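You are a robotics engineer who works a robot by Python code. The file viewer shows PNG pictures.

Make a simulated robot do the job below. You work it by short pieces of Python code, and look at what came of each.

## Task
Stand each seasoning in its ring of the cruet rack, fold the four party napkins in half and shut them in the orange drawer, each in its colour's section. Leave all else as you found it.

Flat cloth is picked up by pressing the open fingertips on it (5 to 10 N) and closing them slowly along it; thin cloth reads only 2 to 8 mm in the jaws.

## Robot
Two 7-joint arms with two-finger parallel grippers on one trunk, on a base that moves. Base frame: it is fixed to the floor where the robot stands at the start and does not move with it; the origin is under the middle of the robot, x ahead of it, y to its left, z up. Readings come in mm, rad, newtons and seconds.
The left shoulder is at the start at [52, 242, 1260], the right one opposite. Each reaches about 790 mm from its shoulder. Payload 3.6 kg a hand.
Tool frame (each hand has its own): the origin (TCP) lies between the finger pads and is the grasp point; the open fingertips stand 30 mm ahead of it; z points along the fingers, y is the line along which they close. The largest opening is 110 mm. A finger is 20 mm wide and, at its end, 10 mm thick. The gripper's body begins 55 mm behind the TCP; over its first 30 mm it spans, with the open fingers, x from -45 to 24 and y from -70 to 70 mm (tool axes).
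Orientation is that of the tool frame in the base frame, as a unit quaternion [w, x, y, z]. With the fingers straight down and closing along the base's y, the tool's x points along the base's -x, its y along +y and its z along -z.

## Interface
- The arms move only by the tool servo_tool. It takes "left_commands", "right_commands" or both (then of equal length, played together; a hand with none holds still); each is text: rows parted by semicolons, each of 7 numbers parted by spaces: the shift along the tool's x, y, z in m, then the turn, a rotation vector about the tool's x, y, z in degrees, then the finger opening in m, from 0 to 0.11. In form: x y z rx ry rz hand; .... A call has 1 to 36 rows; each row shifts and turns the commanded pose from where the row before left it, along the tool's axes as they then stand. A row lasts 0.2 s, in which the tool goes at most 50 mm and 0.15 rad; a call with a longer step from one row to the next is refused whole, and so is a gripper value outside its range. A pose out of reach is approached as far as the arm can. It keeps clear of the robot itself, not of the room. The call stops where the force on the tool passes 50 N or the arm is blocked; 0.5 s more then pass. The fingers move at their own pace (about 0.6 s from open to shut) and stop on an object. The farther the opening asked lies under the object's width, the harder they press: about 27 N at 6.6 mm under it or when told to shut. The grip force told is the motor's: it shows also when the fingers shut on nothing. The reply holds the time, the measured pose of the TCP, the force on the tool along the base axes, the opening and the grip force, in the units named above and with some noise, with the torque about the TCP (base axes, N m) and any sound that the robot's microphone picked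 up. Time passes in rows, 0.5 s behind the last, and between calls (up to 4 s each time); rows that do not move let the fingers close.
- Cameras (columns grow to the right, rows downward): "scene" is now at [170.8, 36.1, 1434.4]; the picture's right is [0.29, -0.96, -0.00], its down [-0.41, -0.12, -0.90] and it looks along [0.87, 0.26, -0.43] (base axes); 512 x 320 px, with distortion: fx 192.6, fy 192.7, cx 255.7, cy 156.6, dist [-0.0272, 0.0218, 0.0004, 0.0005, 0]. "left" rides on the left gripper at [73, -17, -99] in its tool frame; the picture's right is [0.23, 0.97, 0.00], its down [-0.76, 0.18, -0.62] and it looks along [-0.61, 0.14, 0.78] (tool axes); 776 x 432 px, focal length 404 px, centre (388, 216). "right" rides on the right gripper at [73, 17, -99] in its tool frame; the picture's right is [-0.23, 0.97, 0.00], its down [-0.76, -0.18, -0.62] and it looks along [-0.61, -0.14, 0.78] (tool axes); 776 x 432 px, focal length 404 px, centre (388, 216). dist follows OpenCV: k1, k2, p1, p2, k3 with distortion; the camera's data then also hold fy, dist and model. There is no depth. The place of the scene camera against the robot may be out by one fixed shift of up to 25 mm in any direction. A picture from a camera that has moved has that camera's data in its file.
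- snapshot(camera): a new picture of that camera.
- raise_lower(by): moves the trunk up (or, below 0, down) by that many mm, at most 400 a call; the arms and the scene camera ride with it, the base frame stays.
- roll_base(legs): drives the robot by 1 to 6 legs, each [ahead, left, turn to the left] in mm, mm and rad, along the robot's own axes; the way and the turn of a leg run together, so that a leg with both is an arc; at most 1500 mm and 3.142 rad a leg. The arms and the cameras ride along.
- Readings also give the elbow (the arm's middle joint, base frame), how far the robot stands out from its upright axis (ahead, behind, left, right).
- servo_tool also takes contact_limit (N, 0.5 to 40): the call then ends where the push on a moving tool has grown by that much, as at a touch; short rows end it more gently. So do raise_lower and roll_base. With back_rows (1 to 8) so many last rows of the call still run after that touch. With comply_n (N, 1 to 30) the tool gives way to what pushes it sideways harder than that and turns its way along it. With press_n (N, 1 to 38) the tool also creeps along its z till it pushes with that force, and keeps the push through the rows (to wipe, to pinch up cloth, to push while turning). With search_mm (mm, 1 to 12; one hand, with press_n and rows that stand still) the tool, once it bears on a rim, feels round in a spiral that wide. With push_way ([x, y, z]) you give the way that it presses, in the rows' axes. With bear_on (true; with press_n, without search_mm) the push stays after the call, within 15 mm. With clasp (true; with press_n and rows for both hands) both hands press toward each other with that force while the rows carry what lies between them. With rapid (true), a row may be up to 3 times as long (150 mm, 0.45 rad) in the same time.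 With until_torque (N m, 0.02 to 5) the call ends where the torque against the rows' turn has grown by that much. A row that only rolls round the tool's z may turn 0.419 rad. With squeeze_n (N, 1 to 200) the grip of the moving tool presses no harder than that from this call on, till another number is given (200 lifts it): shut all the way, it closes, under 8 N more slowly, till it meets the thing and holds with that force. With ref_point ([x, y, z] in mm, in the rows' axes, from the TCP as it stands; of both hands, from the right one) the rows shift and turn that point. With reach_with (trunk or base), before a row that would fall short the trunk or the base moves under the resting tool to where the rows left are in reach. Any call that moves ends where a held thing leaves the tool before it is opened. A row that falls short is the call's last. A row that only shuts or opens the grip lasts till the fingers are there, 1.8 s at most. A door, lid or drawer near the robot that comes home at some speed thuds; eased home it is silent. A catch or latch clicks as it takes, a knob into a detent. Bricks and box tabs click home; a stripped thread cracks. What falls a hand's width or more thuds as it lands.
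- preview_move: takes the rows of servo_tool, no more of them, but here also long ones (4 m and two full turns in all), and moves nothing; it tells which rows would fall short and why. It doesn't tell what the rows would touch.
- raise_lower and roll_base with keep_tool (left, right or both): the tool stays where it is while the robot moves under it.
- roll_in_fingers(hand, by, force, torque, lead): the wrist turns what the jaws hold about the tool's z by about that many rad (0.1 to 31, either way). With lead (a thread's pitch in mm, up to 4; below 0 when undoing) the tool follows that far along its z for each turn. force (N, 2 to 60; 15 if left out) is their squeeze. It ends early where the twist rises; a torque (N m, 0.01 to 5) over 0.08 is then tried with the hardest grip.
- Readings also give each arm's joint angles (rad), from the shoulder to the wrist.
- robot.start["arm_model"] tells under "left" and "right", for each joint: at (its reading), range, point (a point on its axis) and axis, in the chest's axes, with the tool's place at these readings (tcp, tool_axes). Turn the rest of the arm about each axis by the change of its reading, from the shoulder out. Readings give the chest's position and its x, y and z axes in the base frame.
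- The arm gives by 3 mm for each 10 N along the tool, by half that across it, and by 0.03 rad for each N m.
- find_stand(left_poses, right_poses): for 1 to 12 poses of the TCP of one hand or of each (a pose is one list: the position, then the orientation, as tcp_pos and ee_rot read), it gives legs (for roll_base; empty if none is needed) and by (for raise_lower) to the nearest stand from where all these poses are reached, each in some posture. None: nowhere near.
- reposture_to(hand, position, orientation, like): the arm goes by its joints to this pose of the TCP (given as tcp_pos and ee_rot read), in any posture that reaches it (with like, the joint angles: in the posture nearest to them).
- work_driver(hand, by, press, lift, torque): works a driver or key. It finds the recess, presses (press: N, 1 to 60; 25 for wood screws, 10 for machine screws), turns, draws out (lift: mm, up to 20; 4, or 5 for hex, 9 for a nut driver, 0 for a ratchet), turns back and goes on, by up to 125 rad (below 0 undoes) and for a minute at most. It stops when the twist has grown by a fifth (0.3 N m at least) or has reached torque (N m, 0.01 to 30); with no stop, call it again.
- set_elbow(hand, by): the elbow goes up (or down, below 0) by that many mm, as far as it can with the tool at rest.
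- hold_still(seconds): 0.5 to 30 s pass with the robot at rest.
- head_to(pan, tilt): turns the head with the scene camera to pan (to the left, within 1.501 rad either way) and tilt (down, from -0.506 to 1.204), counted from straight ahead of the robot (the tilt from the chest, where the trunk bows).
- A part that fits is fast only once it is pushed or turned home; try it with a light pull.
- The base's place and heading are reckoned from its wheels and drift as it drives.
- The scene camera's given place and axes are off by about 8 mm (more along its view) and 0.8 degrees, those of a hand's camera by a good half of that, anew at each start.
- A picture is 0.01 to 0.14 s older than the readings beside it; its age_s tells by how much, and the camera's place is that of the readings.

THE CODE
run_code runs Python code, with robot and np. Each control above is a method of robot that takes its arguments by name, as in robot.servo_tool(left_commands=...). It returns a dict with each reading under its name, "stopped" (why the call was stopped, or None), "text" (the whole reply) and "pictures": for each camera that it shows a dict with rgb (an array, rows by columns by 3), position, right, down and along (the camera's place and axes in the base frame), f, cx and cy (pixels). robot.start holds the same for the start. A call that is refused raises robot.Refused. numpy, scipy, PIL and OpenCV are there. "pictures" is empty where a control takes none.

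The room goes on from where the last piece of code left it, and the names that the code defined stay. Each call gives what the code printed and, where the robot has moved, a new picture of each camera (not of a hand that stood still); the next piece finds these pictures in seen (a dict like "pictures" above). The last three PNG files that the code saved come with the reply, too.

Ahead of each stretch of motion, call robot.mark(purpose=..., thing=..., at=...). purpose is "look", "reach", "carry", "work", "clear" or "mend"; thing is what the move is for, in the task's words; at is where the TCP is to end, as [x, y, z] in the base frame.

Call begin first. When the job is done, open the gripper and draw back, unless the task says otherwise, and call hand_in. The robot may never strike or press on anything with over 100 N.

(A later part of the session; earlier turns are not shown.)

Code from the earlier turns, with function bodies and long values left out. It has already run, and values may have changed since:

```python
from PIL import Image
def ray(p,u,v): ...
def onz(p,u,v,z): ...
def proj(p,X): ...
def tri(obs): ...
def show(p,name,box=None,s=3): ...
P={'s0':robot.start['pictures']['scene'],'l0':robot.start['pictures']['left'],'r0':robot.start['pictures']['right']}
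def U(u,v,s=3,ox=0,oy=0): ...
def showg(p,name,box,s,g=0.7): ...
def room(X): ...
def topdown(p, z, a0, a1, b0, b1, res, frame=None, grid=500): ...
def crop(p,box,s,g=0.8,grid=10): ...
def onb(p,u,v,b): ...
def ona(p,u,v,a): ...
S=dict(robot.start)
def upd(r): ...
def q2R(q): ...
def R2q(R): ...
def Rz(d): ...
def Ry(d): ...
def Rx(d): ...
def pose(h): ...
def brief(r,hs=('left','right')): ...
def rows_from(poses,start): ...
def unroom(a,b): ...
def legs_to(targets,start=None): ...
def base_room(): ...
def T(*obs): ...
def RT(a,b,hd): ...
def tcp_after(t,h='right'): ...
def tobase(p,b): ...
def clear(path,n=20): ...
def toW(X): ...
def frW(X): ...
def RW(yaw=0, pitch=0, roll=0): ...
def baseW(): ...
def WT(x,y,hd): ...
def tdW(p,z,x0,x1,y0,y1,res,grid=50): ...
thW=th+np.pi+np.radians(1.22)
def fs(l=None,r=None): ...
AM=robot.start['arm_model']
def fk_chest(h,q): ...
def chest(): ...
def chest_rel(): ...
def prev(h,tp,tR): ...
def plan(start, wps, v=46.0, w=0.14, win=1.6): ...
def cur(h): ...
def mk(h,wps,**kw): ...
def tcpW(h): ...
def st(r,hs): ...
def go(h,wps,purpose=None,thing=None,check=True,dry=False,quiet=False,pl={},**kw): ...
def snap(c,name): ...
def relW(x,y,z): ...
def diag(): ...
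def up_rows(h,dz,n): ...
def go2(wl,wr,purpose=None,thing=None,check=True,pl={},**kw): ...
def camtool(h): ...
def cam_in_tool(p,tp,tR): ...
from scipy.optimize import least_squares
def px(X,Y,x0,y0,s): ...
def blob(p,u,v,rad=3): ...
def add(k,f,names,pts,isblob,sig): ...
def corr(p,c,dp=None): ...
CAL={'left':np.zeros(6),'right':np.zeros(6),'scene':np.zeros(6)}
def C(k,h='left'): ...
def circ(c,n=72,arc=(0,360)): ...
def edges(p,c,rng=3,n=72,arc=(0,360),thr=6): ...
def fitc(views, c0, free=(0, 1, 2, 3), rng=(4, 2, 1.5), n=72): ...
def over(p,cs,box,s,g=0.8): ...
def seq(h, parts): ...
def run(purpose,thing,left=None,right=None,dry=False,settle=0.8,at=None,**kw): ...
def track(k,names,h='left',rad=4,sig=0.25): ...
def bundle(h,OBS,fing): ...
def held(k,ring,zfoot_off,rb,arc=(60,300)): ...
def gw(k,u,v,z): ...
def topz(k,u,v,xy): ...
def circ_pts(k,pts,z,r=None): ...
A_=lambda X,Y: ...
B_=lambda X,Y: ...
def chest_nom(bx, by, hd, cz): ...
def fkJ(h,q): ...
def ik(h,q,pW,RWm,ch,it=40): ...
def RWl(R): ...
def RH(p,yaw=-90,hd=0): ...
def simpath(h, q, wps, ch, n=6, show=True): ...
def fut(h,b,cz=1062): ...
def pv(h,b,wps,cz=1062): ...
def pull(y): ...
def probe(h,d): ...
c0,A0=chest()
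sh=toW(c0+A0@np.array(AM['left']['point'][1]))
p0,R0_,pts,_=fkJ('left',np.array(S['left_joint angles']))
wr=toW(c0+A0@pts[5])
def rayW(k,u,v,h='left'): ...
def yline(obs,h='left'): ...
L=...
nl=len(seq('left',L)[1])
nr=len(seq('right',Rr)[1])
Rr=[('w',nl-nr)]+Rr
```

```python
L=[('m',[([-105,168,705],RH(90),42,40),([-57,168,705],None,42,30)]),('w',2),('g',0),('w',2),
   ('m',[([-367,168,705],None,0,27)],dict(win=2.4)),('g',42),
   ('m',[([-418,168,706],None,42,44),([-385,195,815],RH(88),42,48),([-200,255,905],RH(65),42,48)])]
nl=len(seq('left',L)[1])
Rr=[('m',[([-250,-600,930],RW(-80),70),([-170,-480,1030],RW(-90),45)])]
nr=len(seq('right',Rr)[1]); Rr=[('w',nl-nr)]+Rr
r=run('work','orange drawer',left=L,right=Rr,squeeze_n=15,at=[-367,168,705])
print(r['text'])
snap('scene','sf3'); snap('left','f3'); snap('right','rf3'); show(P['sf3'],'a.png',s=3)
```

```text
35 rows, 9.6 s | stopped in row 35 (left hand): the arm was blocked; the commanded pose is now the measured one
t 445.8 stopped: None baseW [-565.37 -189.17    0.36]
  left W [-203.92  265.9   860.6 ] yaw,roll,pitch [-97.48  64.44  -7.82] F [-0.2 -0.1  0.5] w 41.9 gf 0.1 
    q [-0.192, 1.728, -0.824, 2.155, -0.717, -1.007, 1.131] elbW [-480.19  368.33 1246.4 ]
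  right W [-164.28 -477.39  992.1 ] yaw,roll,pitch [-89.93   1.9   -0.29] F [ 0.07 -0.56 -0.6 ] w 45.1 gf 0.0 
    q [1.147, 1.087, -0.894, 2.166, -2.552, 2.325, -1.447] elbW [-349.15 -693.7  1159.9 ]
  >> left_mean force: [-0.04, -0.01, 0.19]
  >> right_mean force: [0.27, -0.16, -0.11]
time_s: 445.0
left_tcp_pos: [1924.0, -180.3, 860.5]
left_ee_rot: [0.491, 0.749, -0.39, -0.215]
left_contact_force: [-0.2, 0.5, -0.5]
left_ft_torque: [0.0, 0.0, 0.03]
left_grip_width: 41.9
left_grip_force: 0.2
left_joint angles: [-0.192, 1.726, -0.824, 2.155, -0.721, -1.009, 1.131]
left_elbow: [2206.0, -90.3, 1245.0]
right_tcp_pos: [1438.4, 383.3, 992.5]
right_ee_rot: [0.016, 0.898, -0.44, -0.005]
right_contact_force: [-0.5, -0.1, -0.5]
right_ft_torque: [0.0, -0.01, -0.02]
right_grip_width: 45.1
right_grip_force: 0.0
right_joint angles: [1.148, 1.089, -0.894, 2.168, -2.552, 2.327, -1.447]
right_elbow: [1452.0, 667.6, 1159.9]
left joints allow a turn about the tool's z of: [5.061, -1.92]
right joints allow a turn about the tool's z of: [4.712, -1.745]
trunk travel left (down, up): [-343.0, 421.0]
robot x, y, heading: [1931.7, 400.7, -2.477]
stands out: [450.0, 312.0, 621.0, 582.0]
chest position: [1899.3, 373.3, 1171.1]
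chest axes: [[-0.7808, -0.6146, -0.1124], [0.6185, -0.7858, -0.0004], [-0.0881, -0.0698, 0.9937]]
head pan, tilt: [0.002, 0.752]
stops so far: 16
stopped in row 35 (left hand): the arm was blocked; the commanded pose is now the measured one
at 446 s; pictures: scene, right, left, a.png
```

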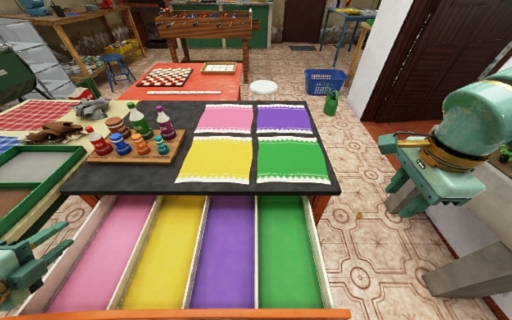

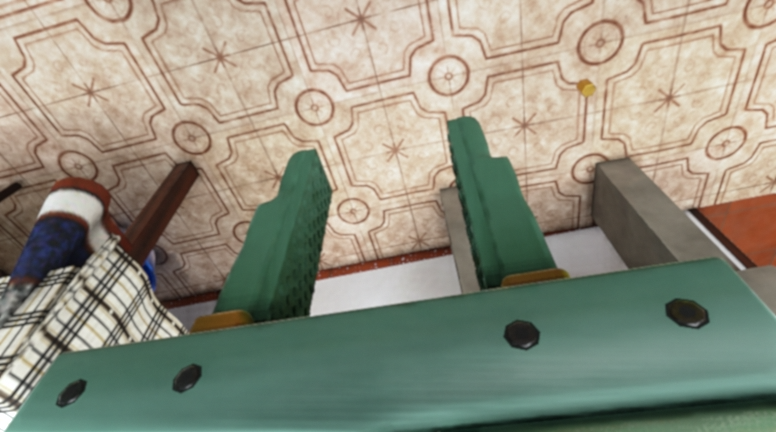

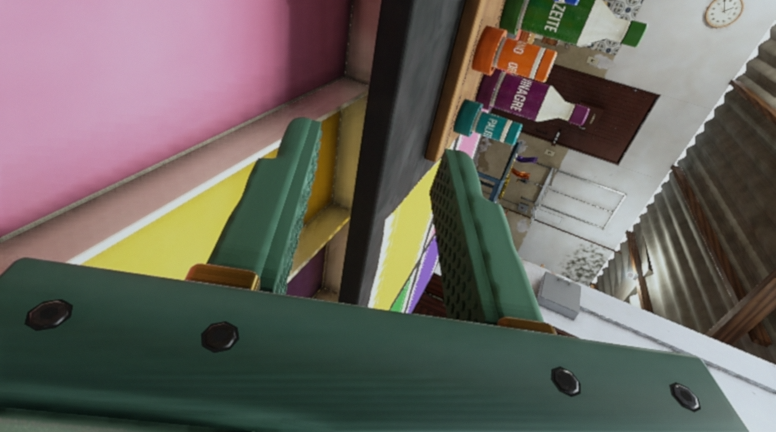

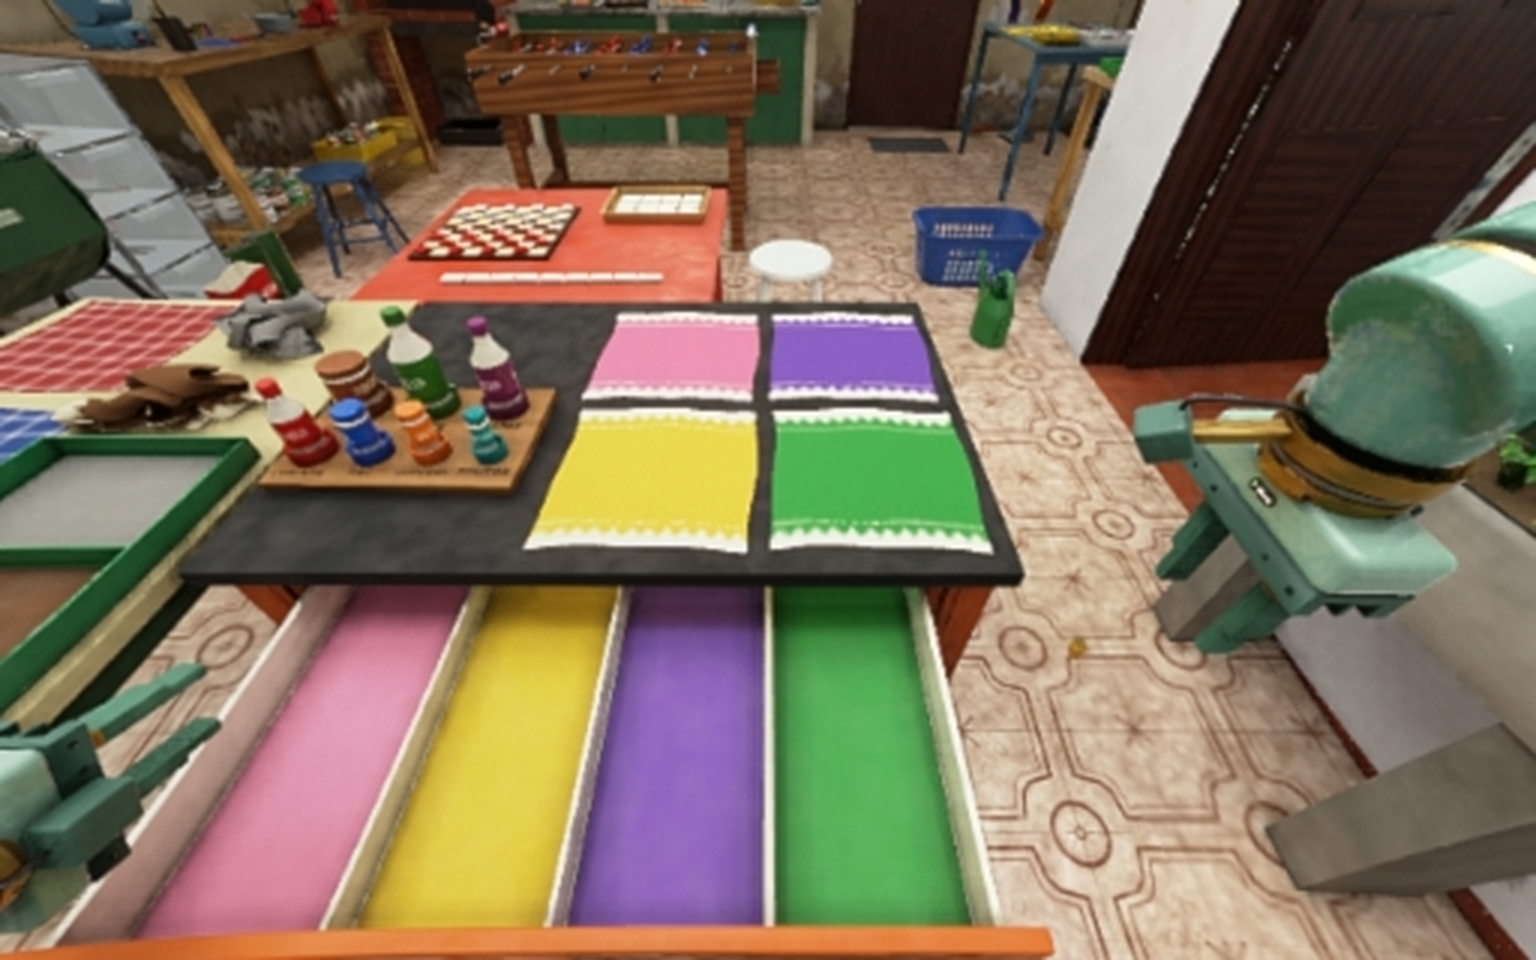

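```python
show(P['f3'],'a.png',s=2)
show(P['sf1'],'b.png',(50,90,350,230),5)
show(P['f1'],'c.png',(300,60,776,400),3)
```

```text
at 446 s; pictures: a.png, b.png, c.png
```

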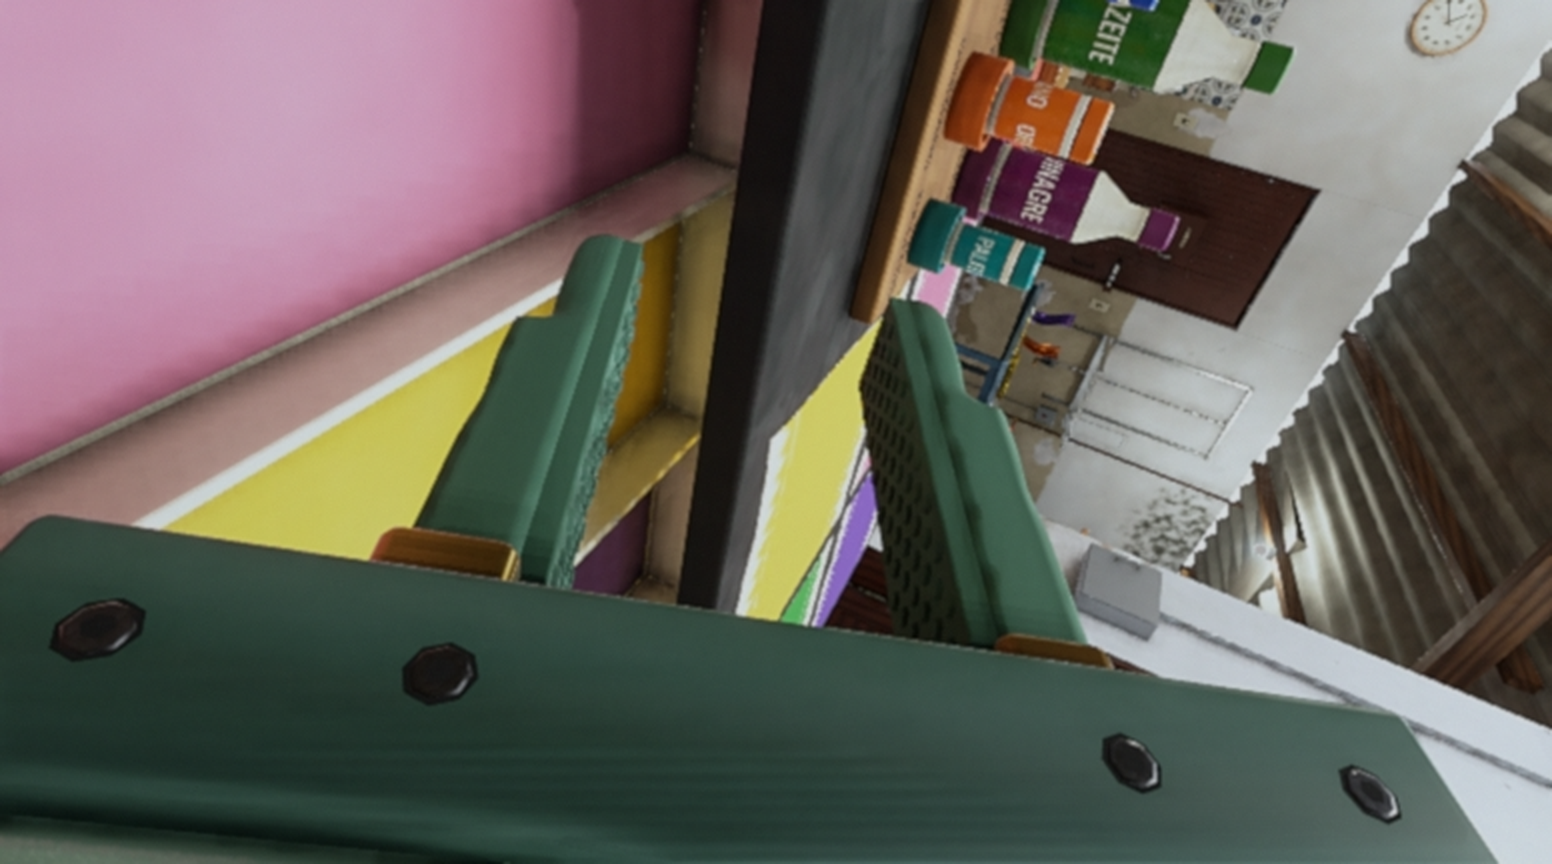

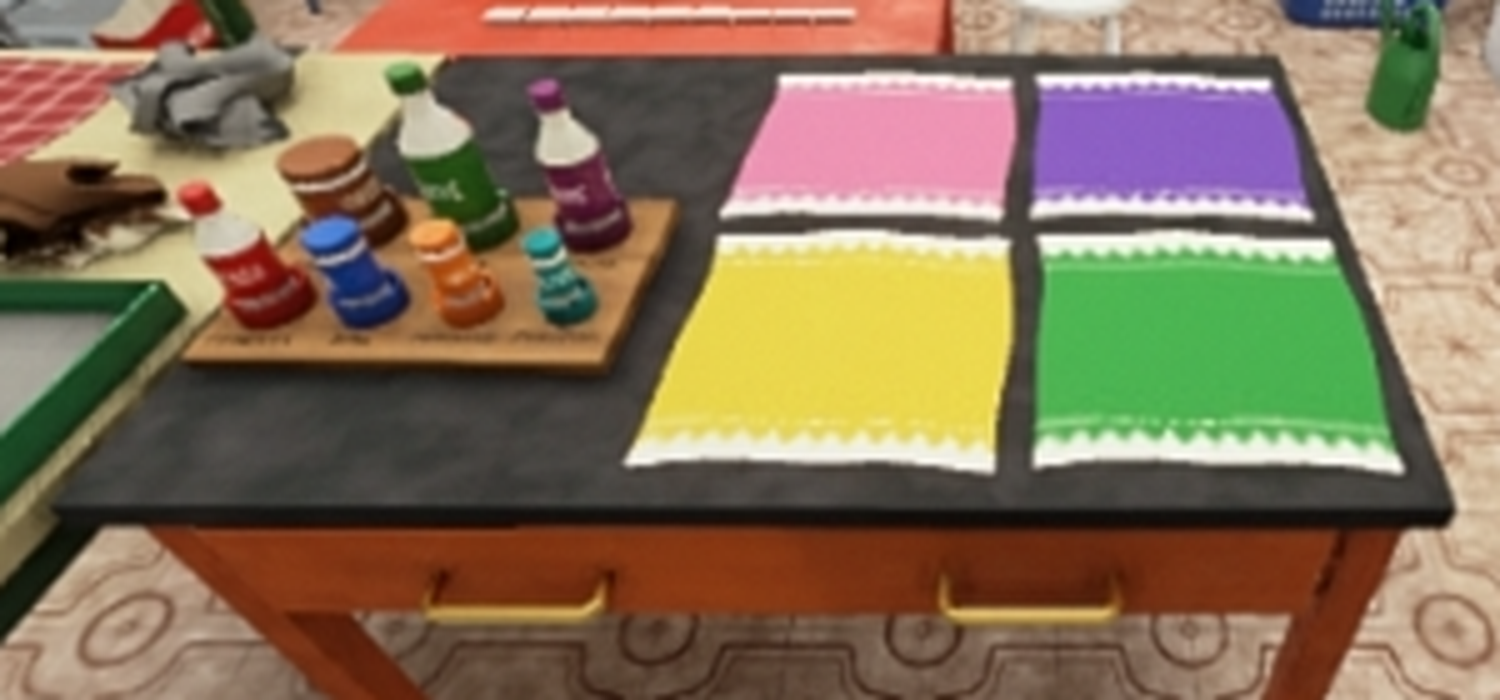

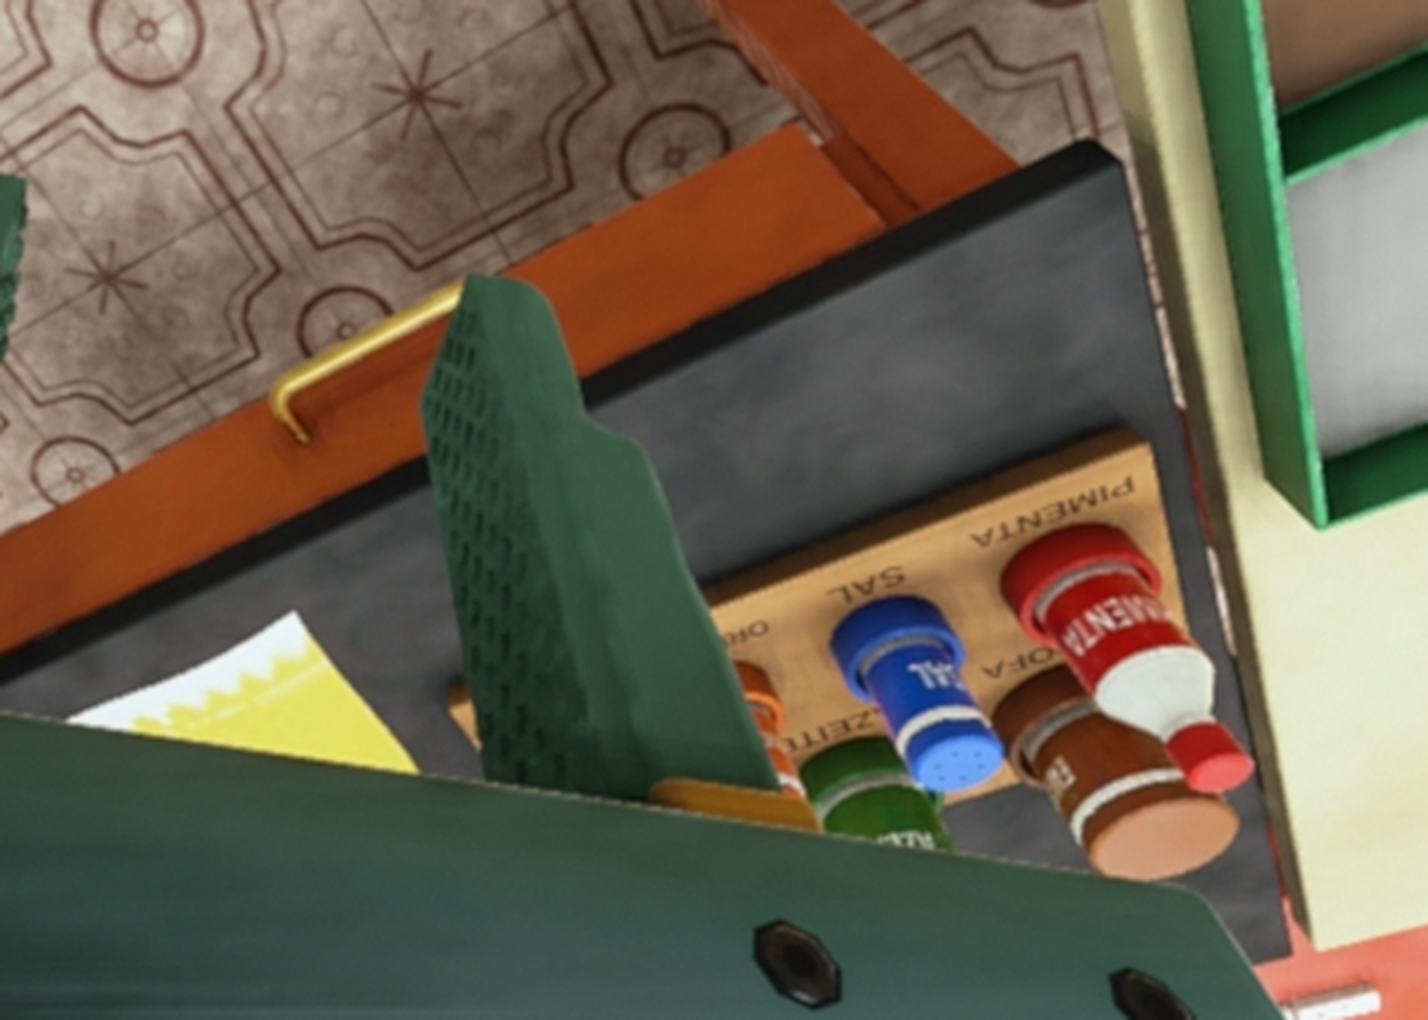

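```python
OB=[]
def add(k,x0,y0,s,sig,**pts):
    for n,(X,Y) in pts.items(): OB.append((k,n,*px(X,Y,x0,y0,s),sig))
add('sf1',50,90,5,0.5,yNL=(623,465),yNR=(995,474),yFL=(717,237),yFR=(1011,237),gNL=(1032,468),gNR=(1407,476),gFL=(1036,236),gFR=(1332,239),
 pNL=(719,219),pNR=(1004,221),pFL=(781,76),pFR=(1012,78),uNL=(1031,218),uNR=(1316,223),uFL=(1035,76),uFR=(1271,79),TFL=(52,506),TFR=(1454,510),
 red=(196,190),blue=(327,234),orange=(432,230),teal=(541,238),oil=(401,72),vin=(545,88),far=(315,156),rFR=(605,361),rFL=(184,358),rBR=(675,200),Lp2=(606,574))
add('f1',300,60,3,0.8,yNL=(296,609),Lp2=(303,437),TFL=(1120,166),rFL=(1147,441),rFR=(448,708),blue=(959,766),red=(1219,767),far=(1163,838))
add('f3',0,0,2,1.0,yNL=(772,437),rFR=(872,322),teal=(1035,268),orange=(1103,133),vin=(1171,232),oil=(1284,70))
add('n0',0,0,3,0.6,yFL=(414,627),yFR=(706,531),yNR=(832,808),gNL=(865,783),gNR=(1148,642),gFL=(729,519),gFR=(951,445),pNL=(405,604),pNR=(688,513),pFL=(416,432),pFR=(631,378),
 uNL=(711,503),uNR=(930,434),uFL=(647,373),uFR=(825,329),TFR=(1203,659),rFR=(326,882),rBR=(351,607),teal=(166,778),vin=(106,572))
add('n0l',0,0,2,1.0,yNL=(202,235),yFL=(673,464),rFR=(391,275),rBR=(786,427),orange=(583,203),vin=(723,553))
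camof=lambda k: 'scene' if (k[0]=='s' or k=='n0') else ('right' if k[0]=='r' else 'left')
STAND={'n0':'B','n0l':'B'}
CAL0={k:v.copy() for k,v in CAL.items()}
def moved(p,o):
    q=dict(p); R=Rz(o[2]).as_matrix(); c=frW([-250,0,0])
    q['position']=R@(p['position']-c)+c+[o[0],o[1],0]
    for a in('right','down','along'): q[a]=R@p[a]
    return q
def bundle2(OB,flat):
    ns=sorted({o[1] for o in OB}); sts=sorted(set(STAND.values())); cs=['scene','left','right']
    X0=[]
    for n in ns:
        ob=[(P[o[0]],o[2],o[3]) for o in OB if o[1]==n]; X0.append(onz(*ob[0],790) if flat(n) is not None else tri(ob)[0])
    PR={'scene':[15,15,18,.8,.8,.8],'left':[1,1,1.5,.15,.15,.15],'right':[3.5,3.5,5,.45,.45,.45]}; i0=19+3*len(sts)
    def res(x):
        cal={c:x[6*i:6*i+6] for i,c in enumerate(cs)}; zt=x[18]; od=x[19:i0].reshape(-1,3); X=x[i0:].reshape(-1,3)
        out=[(cal[c]-CAL0[c])/PR[c] for c in cs]+[[(zt-790)/2],(od/[8,8,0.6]).ravel()]; cams={}
        for k,n,u,v,s in OB:
            if k not in cams:
                cams[k]=corr(P[k],cal[camof(k)])
                if k in STAND: cams[k]=moved(cams[k],od[sts.index(STAND[k])])
            out.append((proj(cams[k],X[ns.index(n)])[0]-[u,v])/s)
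        for i,n in enumerate(ns):
            if flat(n) is not None: out.append([(X[i,2]-zt-flat(n))/0.5])
        return np.concatenate(out)
    s=least_squares(res,np.concatenate([CAL0[c] for c in cs]+[[790],np.zeros(3*len(sts)),np.ravel(X0)]),loss='soft_l1',f_scale=2)
    sd=np.sqrt(np.diag(np.linalg.inv(s.jac.T@s.jac)))
    for i,c in enumerate(cs): print(c,s.x[6*i:6*i+6],sd[6*i:6*i+6])
    print('zt',s.x[18],sd[18],'odo',s.x[19:i0],'rms',np.sqrt(np.mean(s.fun**2)))
    return {c:s.x[6*i:6*i+6] for i,c in enumerate(cs)},{n:toW(s.x[i0+3*i:i0+3*i+3]) for i,n in enumerate(ns)}
flat=lambda n: 1.5 if (len(n)==3 and n[0] in 'ygpu' and n[1] in 'NF') else (-1. if n[0]=='T' else None)
cal,XW=bundle2(OB,flat)
for n,v in XW.items(): print(n,v)
```

```text
scene [-8.75  1.6   7.84 -0.55  0.75 -0.02] [3.88 1.7  2.46 0.14 0.2  0.17]
left [ 0.61  0.44  3.11  0.23  0.66 -0.03] [0.92 0.89 1.49 0.12 0.13 0.15]
right [-0. -0.  0.  0. -0. -0.] [3.5  3.5  5.   0.45 0.45 0.45]
zt 790.5540942058014 1.3202489773668644 odo [5.45 0.52 0.11] rms 0.679230808336586
Lp2 [-16.76 115.86 713.41]
TFL [-16.71 449.88 789.63]
TFR [ -14.51 -459.63  789.6 ]
blue [149.57 316.44 885.59]
far [249.08 379.86 883.51]
gFL [ 269.73 -187.71  792.07]
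gFR [ 268.05 -442.47  792.07]
gNL [  17.01 -182.96  792.04]
gNR [  12.21 -434.    792.  ]
oil [245.93 278.53 957.63]
orange [153.4  242.46 884.19]
pFL [545.6   84.77 792.05]
pFR [ 544.08 -163.63  792.07]
pNL [295.31  92.67 792.03]
pNR [ 293.13 -156.83  792.01]
rBR [309.2  135.58 790.57]
rFL [102.18 434.06 806.11]
rFR [ 98.06 126.05 807.03]
red [154.15 393.27 915.68]
teal [150.38 167.08 878.44]
uFL [ 547.54 -186.35  792.05]
uFR [ 546.01 -440.44  792.07]
uNL [ 296.59 -181.08  792.03]
uNR [ 292.3  -433.48  792.05]
vin [248.12 179.37 942.96]
yFL [265.63  85.48 792.21]
yFR [ 265.99 -164.27  792.06]
yNL [ 17.22  89.8  791.99]
yNR [  12.83 -157.01  791.99]
at 446 s; pictures: none, as the robot has not moved
```

```python
CAL['scene']=cal['scene']; CAL['left']=cal['left']
def xline(obs):
    A=[];b=[];R=[]
    for k,u,v in obs:
        o,d=rayW(k,u,v,camof(k)); n=np.array([d[2],-d[1]]); n/=np.linalg.norm(n); A.append(n); b.append(n@o[1:]); R.append((o,d))
    s=np.linalg.lstsq(np.array(A),np.array(b),rcond=None)[0]
    return s,np.array(A)@s-b,np.array([(o+d*((s-o[1:])@d[1:])/(d[1:]@d[1:]))[0] for o,d in R])
Image.fromarray(crop(P['sf3'],(10,185,190,320),8,0.8)).save('a.png')
Image.fromarray(crop(P['sf3'],(180,185,360,320),8,0.8)).save('b.png')
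Image.fromarray(crop(P['f3'],(0,40,380,310),4,0.6,20)).save('c.png')
```

```text
at 446 s; pictures: a.png, b.png, c.png
```

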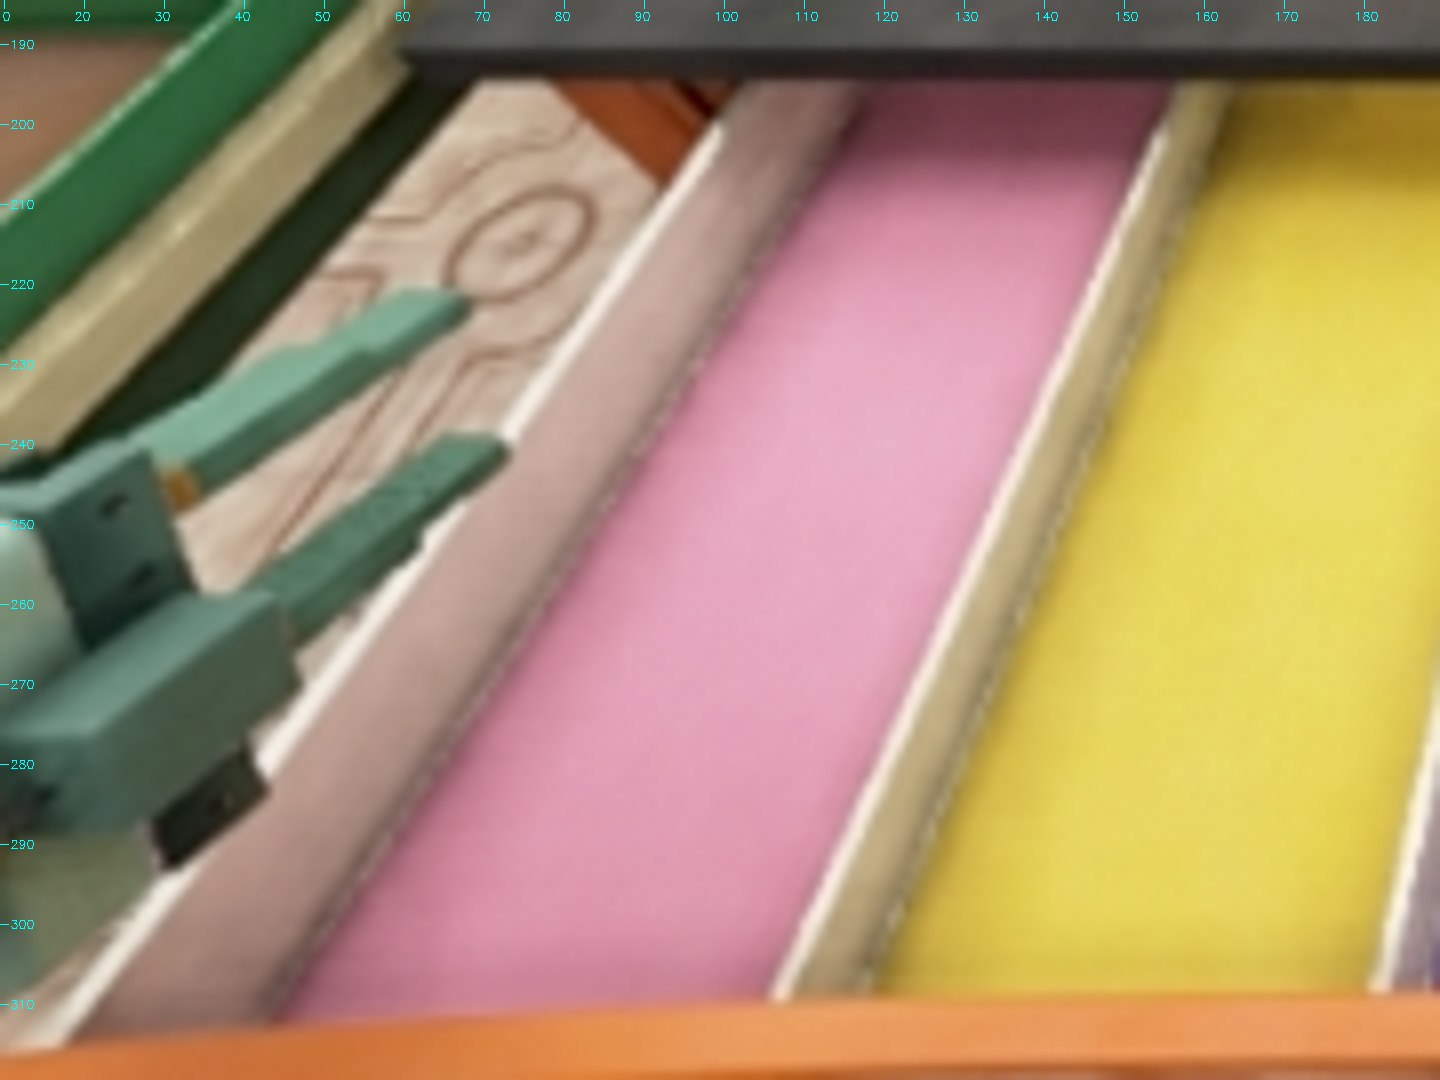

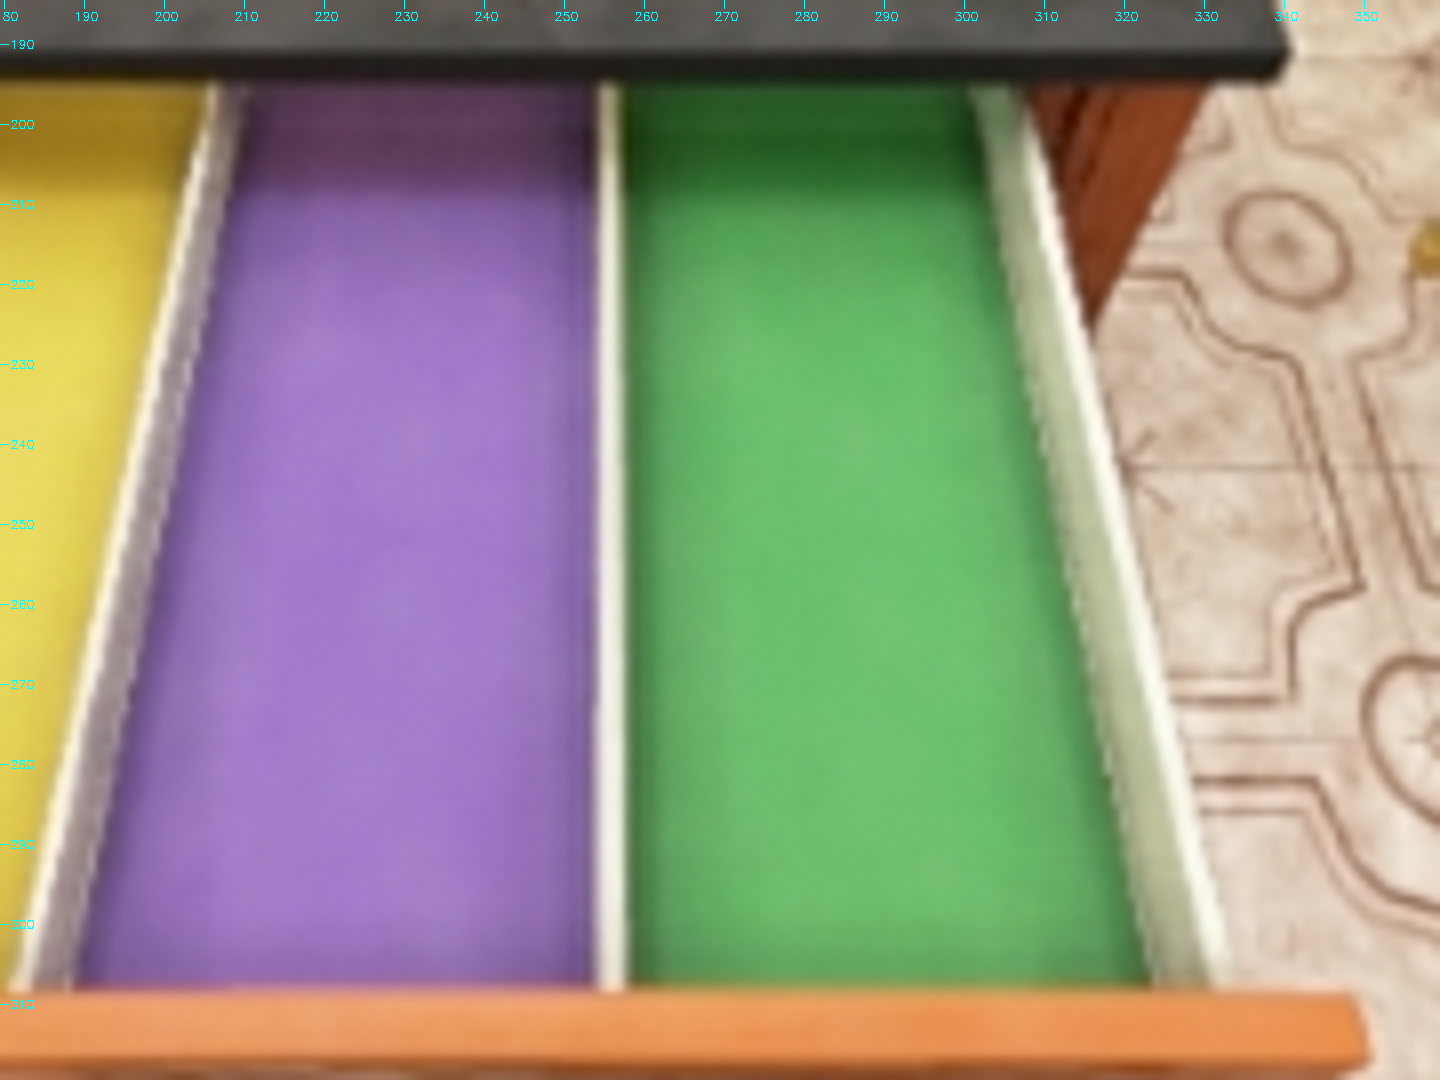

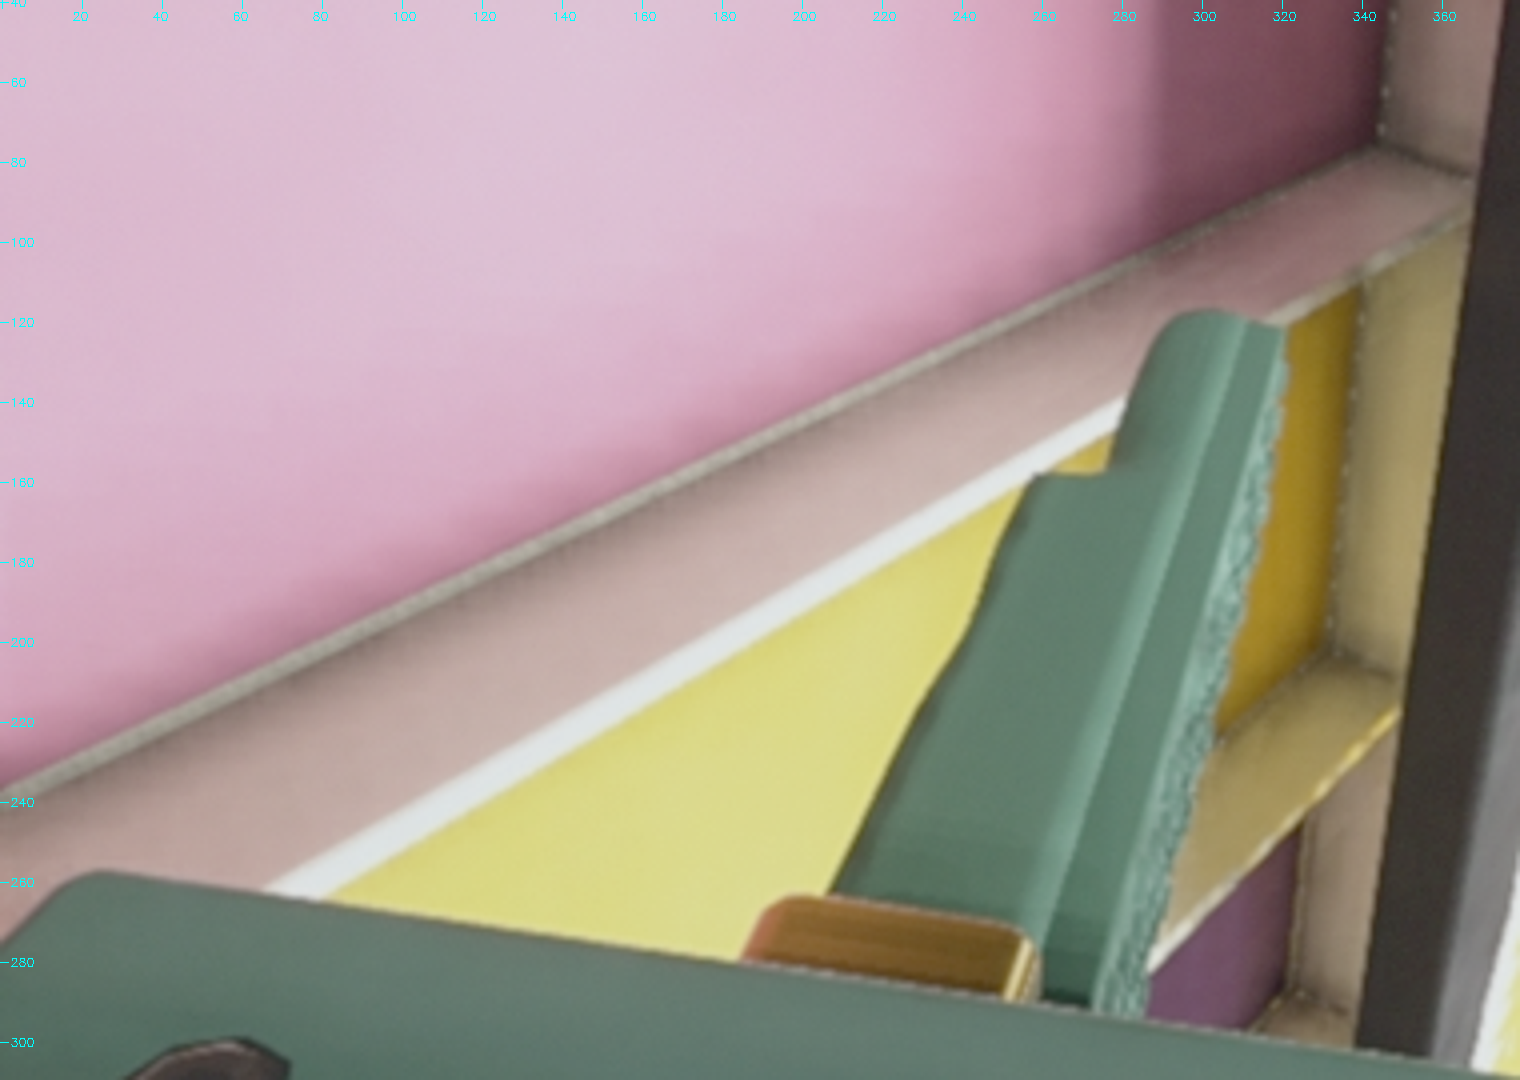

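```python
a_=lambda X,Y:('sf3',*px(X,Y,10,185,8)); b_=lambda X,Y:('sf3',*px(X,Y,180,185,8)); c_=lambda X,Y:('f3',*px(X,Y,0,40,4))
print('div1 top',xline([a_(1160,145),a_(985,535),a_(781,992),c_(1110,417),c_(700,654),c_(300,890)]))
print('div2 top',xline([b_(205,130),b_(115,535),b_(18,985),c_(1385,722),c_(1165,957)]))
def at(k,u,v,z): return toW(onz(C(k,camof(k)),u,v,z))
for z in (660,665,670):
    print(z,'div1 foot L side',at(*c_(700,466),z),at(*c_(200,708),z),'R side',at(*a_(1060,530),z),at(*a_(868,975),z),'div2 L',at(*c_(1335,650),z),'R',at(*b_(150,560),z),'div3 L',at(*c_(1298,990),z),'back',at(*c_(1382,143),z))
    print('   wall L foot',at(*a_(590,520),z),at(*a_(280,985),z),'wall R foot',at(*b_(1060,520),z),at(*b_(1150,985),z))
for z in (720,730,740,750):
    print(z,'wallL top',at(*a_(620,275),z),at(*a_(75,1020),z),'wallR top',at(*b_(1060,260),z),at(*b_(1222,985),z),'div3',at(*b_(610,130),z),at(*b_(611,985),z))
print('front top inner/outer',at(*b_(610,992),757),at(*b_(610,1057),757),at(*b_(1352,993),757),at(*a_(600,1012),757))
```

```text
div1 top (array([174.28, 714.23]), array([-0.34,  0.68, -0.35,  0.59,  0.1 , -0.69]), array([ -12.57, -176.99, -305.73,  -58.32, -158.45, -219.05]))
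div2 top (array([ -3.18, 713.69]), array([ 0.07,  0.4 , -0.47,  1.13, -1.13]), array([  -2.7 , -175.48, -305.62,   96.43,  -31.07]))
660 div1 foot L side [-109.04  164.17  660.  ] [-197.92  162.42  660.  ] R side [-155.29  178.87  660.  ] [-294.34  180.74  660.  ] div2 L [157.48 -32.   660.  ] R [-165.27   -2.69  660.  ] div3 L [ 161.1  -227.79  660.  ] back [148.39 166.93 660.  ]
   wall L foot [-151.19  365.99  660.  ] [-290.46  365.18  660.  ] wall R foot [-148.25 -364.89  660.  ] [-297.02 -363.41  660.  ]
665 div1 foot L side [-113.13  167.92  665.  ] [-200.08  166.2   665.  ] R side [-157.11  176.08  665.  ] [-295.07  177.94  665.  ] div2 L [147.6  -23.99 665.  ] R [-167.01   -4.06  665.  ] div3 L [ 151.14 -215.53  665.  ] back [138.7  170.61 665.  ]
   wall L foot [-153.05  361.74  665.  ] [-291.22  360.94  665.  ] wall R foot [-150.13 -363.43  665.  ] [-297.73 -361.96  665.  ]
670 div1 foot L side [-117.22  171.66  670.  ] [-202.23  169.98  670.  ] R side [-158.93  173.3   670.  ] [-295.81  175.14  670.  ] div2 L [137.72 -15.99 670.  ] R [-168.75   -5.42  670.  ] div3 L [ 141.18 -203.26  670.  ] back [129.02 174.29 670.  ]
   wall L foot [-154.9  357.5  670. ] [-291.99  356.7   670.  ] wall R foot [-152.   -361.97  670.  ] [-298.44 -360.51  670.  ]
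720 wallL top [-78.79 365.68 720.  ] [-303.68  362.78  720.  ] wallR top [ -66.96 -369.03  720.  ] [-305.43 -367.75  720.  ] div3 [  -5.23 -183.13  720.  ] [-306.16 -183.49  720.  ]
730 wallL top [-84.12 356.31 730.  ] [-305.14  353.46  730.  ] wallR top [ -72.5  -365.74  730.  ] [-306.86 -364.48  730.  ] div3 [ -11.83 -183.04  730.  ] [-307.58 -183.39  730.  ]
740 wallL top [-89.45 346.95 740.  ] [-306.59  344.15  740.  ] wallR top [ -78.03 -362.44  740.  ] [-308.28 -361.21  740.  ] div3 [ -18.43 -182.95  740.  ] [-308.99 -183.29  740.  ]
750 wallL top [-94.78 337.59 750.  ] [-308.05  334.84  750.  ] wallR top [ -83.57 -359.14  750.  ] [-309.71 -357.93  750.  ] div3 [ -25.03 -182.85  750.  ] [-310.41 -183.19  750.  ]
front top inner/outer [-312.95 -182.84  757.  ] [-326.98 -182.84  757.  ] [-312.18 -391.75  757.  ] [-314.64  194.32  757.  ]
at 446 s; pictures: none, as the robot has not moved
```

```python
for k,v in S.items():
    if k.startswith('stopped in') or k=='cut short': print(k,':',v)
obs=[(C('sf1','scene'),359,216),(P['n0r'],707,94),(P['rf1'],664,114),(P['rf3'],586,88),(C('s14','scene'),*px(1414,318,140,140,6))]
X,e=tri(obs); print('hex',toW(X),e)
X,e=tri(obs[1:4]); print('hex',toW(X),e)
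X,e=tri([obs[0],obs[4]]); print('hex',toW(X),e)
ims=[tdW(C('sf1','scene'),-30,-500,1200,-1500,-200,2,100),tdW(C('n0','scene'),-30,-500,1200,-1500,-200,2,100)]
Image.fromarray(np.hstack(ims)).save('a.png')
ims=[np.array(Image.fromarray(P[k]['rgb']).resize((768,480),Image.LANCZOS)) for k in ['s0','s2','s5','s6']]
Image.fromarray(np.vstack([np.hstack(ims[i:i+2]) for i in (0,2)])).save('b.png')
```

```text
stopped in leg 1 : the robot was blocked (the scanner: something stands in the base's way); the commanded pose is now the measured one
stopped in leg 2 : the robot was blocked (the scanner: something stands in the base's way); the commanded pose is now the measured one
cut short : leg 2
stopped in row 25 (left hand) : the arm was blocked; the commanded pose is now the measured one
stopped in row 3 (left hand) : the arm was blocked; the commanded pose is now the measured one
stopped in row 5 (left hand) : the arm was blocked; the commanded pose is now the measured one
stopped in row 1 (left hand) : the arm was blocked; the commanded pose is now the measured one
stopped in row 14 (left hand) : the arm was blocked; the commanded pose is now the measured one
stopped in row 19 (left hand) : the arm was blocked; the commanded pose is now the measured one
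stopped in row 20 (left hand) : the arm was blocked; the commanded pose is now the measured one
stopped in row 21 (left hand) : the arm was blocked; the commanded pose is now the measured one
stopped in row 22 (left hand) : the arm was blocked; the commanded pose is now the measured one
stopped in row 8 (left hand) : the force on the tool changed by as much as was asked; the commanded pose now lies on the row's line, as far along as the tool got
stopped in row 7 (left hand) : the force on the tool changed by as much as was asked; the commanded pose now lies on the row's line, as far along as the tool got
stopped in row 15 (left hand) : the arm was blocked; the commanded pose is now the measured one
stopped in row 35 (left hand) : the arm was blocked; the commanded pose is now the measured one
hex [ 234.15 -840.2   198.72] [4.4, 0.8, 1.6, 7.4, 2.9]
hex [ 243.76 -844.21  187.32] [3.9, 1.9, 2.7]
hex [ 230.57 -841.66  199.38] [0.8, 0.8]
at 446 s; pictures: a.png, b.png
```

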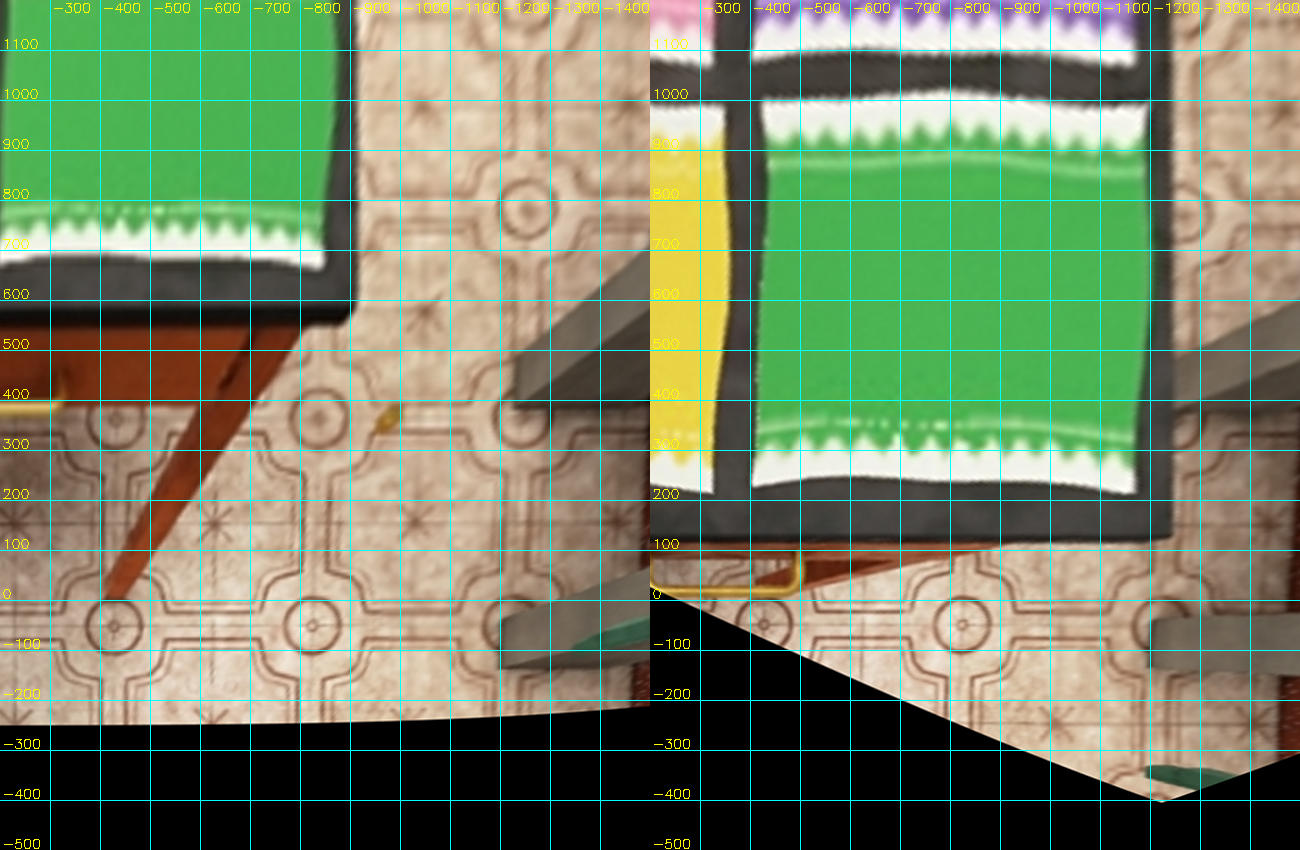

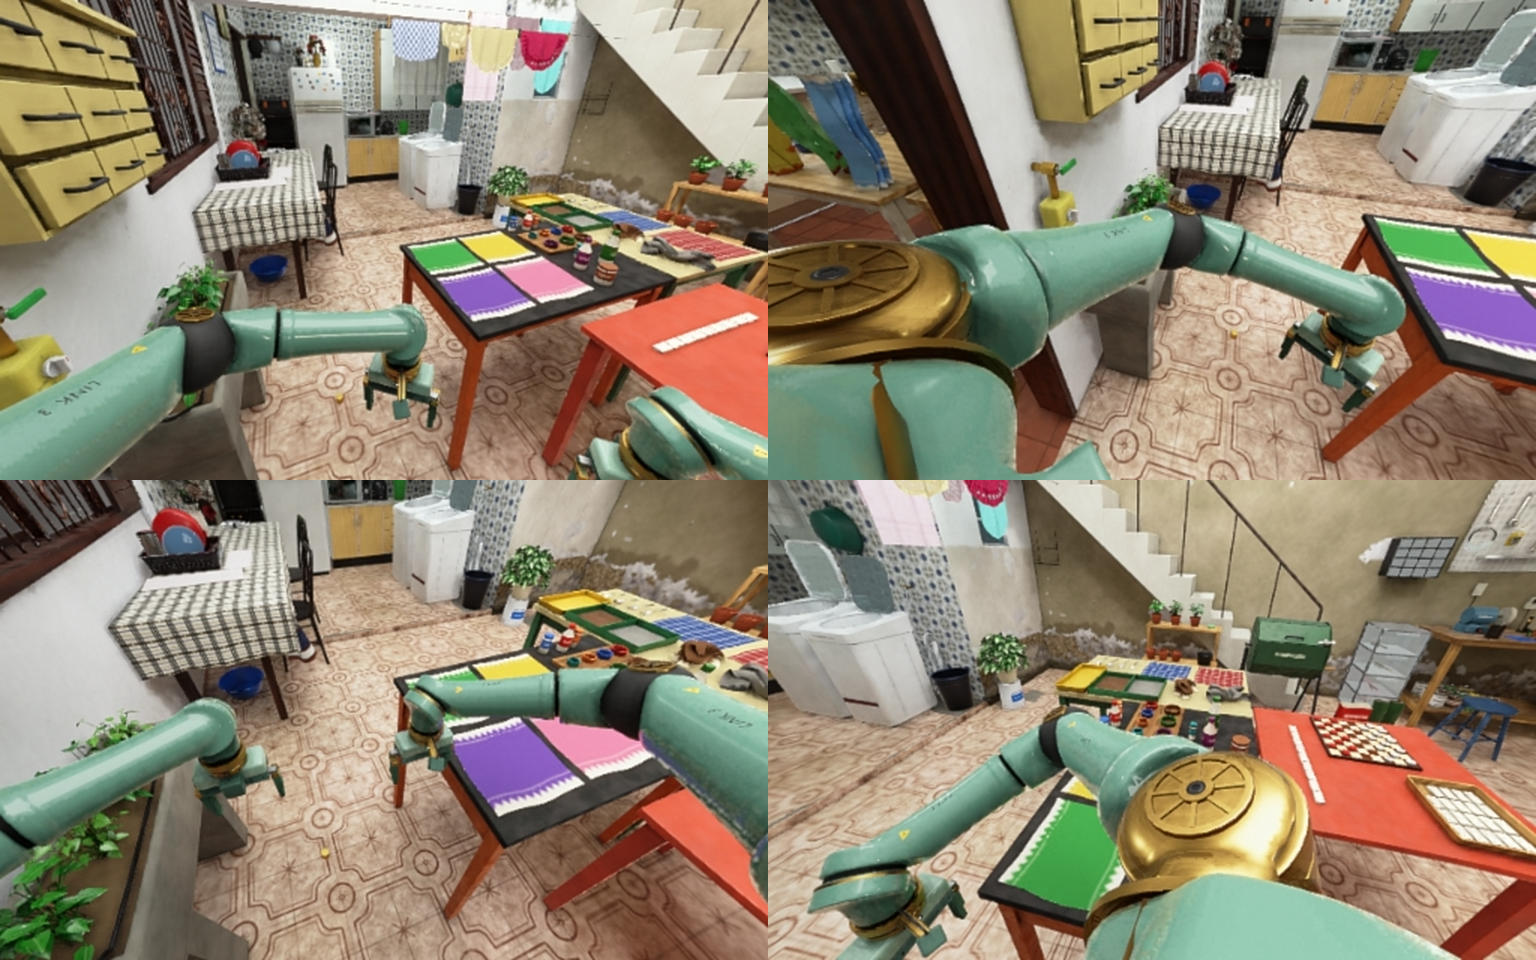

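```python
t1=WT(-535,-540,25); t2=WT(-240,-595,65)
robot.mark(purpose='reach',thing='green napkin',at=tcp_after(t2,'right'))
r=upd(robot.roll_base(legs=legs_to([t1,t2]))); st(r,['left','right'])
r=upd(robot.hold_still(seconds=0.8)); diag()
snap('scene','sg1'); snap('left','g1'); snap('right','rg1'); show(P['sg1'],'a.png',s=3)
```

```text
t 484.4 stopped: None baseW [-237.83 -597.5    64.82]
  left W [-496.    -78.23  914.7 ] yaw,roll,pitch [-31.87  64.83  -6.22] F [-0.02  0.14  0.4 ] w 41.9 gf 0.0 
    q [-0.162, 1.888, -0.714, 2.365, -0.442, -1.037, 0.984] elbW [-690.46 -275.23 1297.  ]
  right W [ 192.57 -360.24 1048.9 ] yaw,roll,pitch [-25.67   2.45  -0.32] F [-0.02  0.14  0.6 ] w 45.1 gf 0.0 
    q [1.257, 1.147, -0.894, 2.014, -2.47, 2.356, -1.63] elbW [ 318.87 -629.6  1180.4 ]
left tcpW [-497.14  -78.23  916.6 ] fk [-496.19  -77.09  918.41] elbow read [-685.7  -273.48 1300.3 ] fk [-741.92 -277.13 1226.97]
right tcpW [ 192.65 -360.3  1048.8 ] fk [ 193.53 -360.88 1051.8 ] elbow read [ 318.87 -629.6  1180.4 ] fk [ 265.79 -633.29 1151.94]
chest (array([  16.62,   46.19, 1175.9 ]), np.float64(5.2499068667246815), np.float64(0.015168584923356088)) [-342.0, 422.0]
at 485 s; pictures: scene, right, left, a.png
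```

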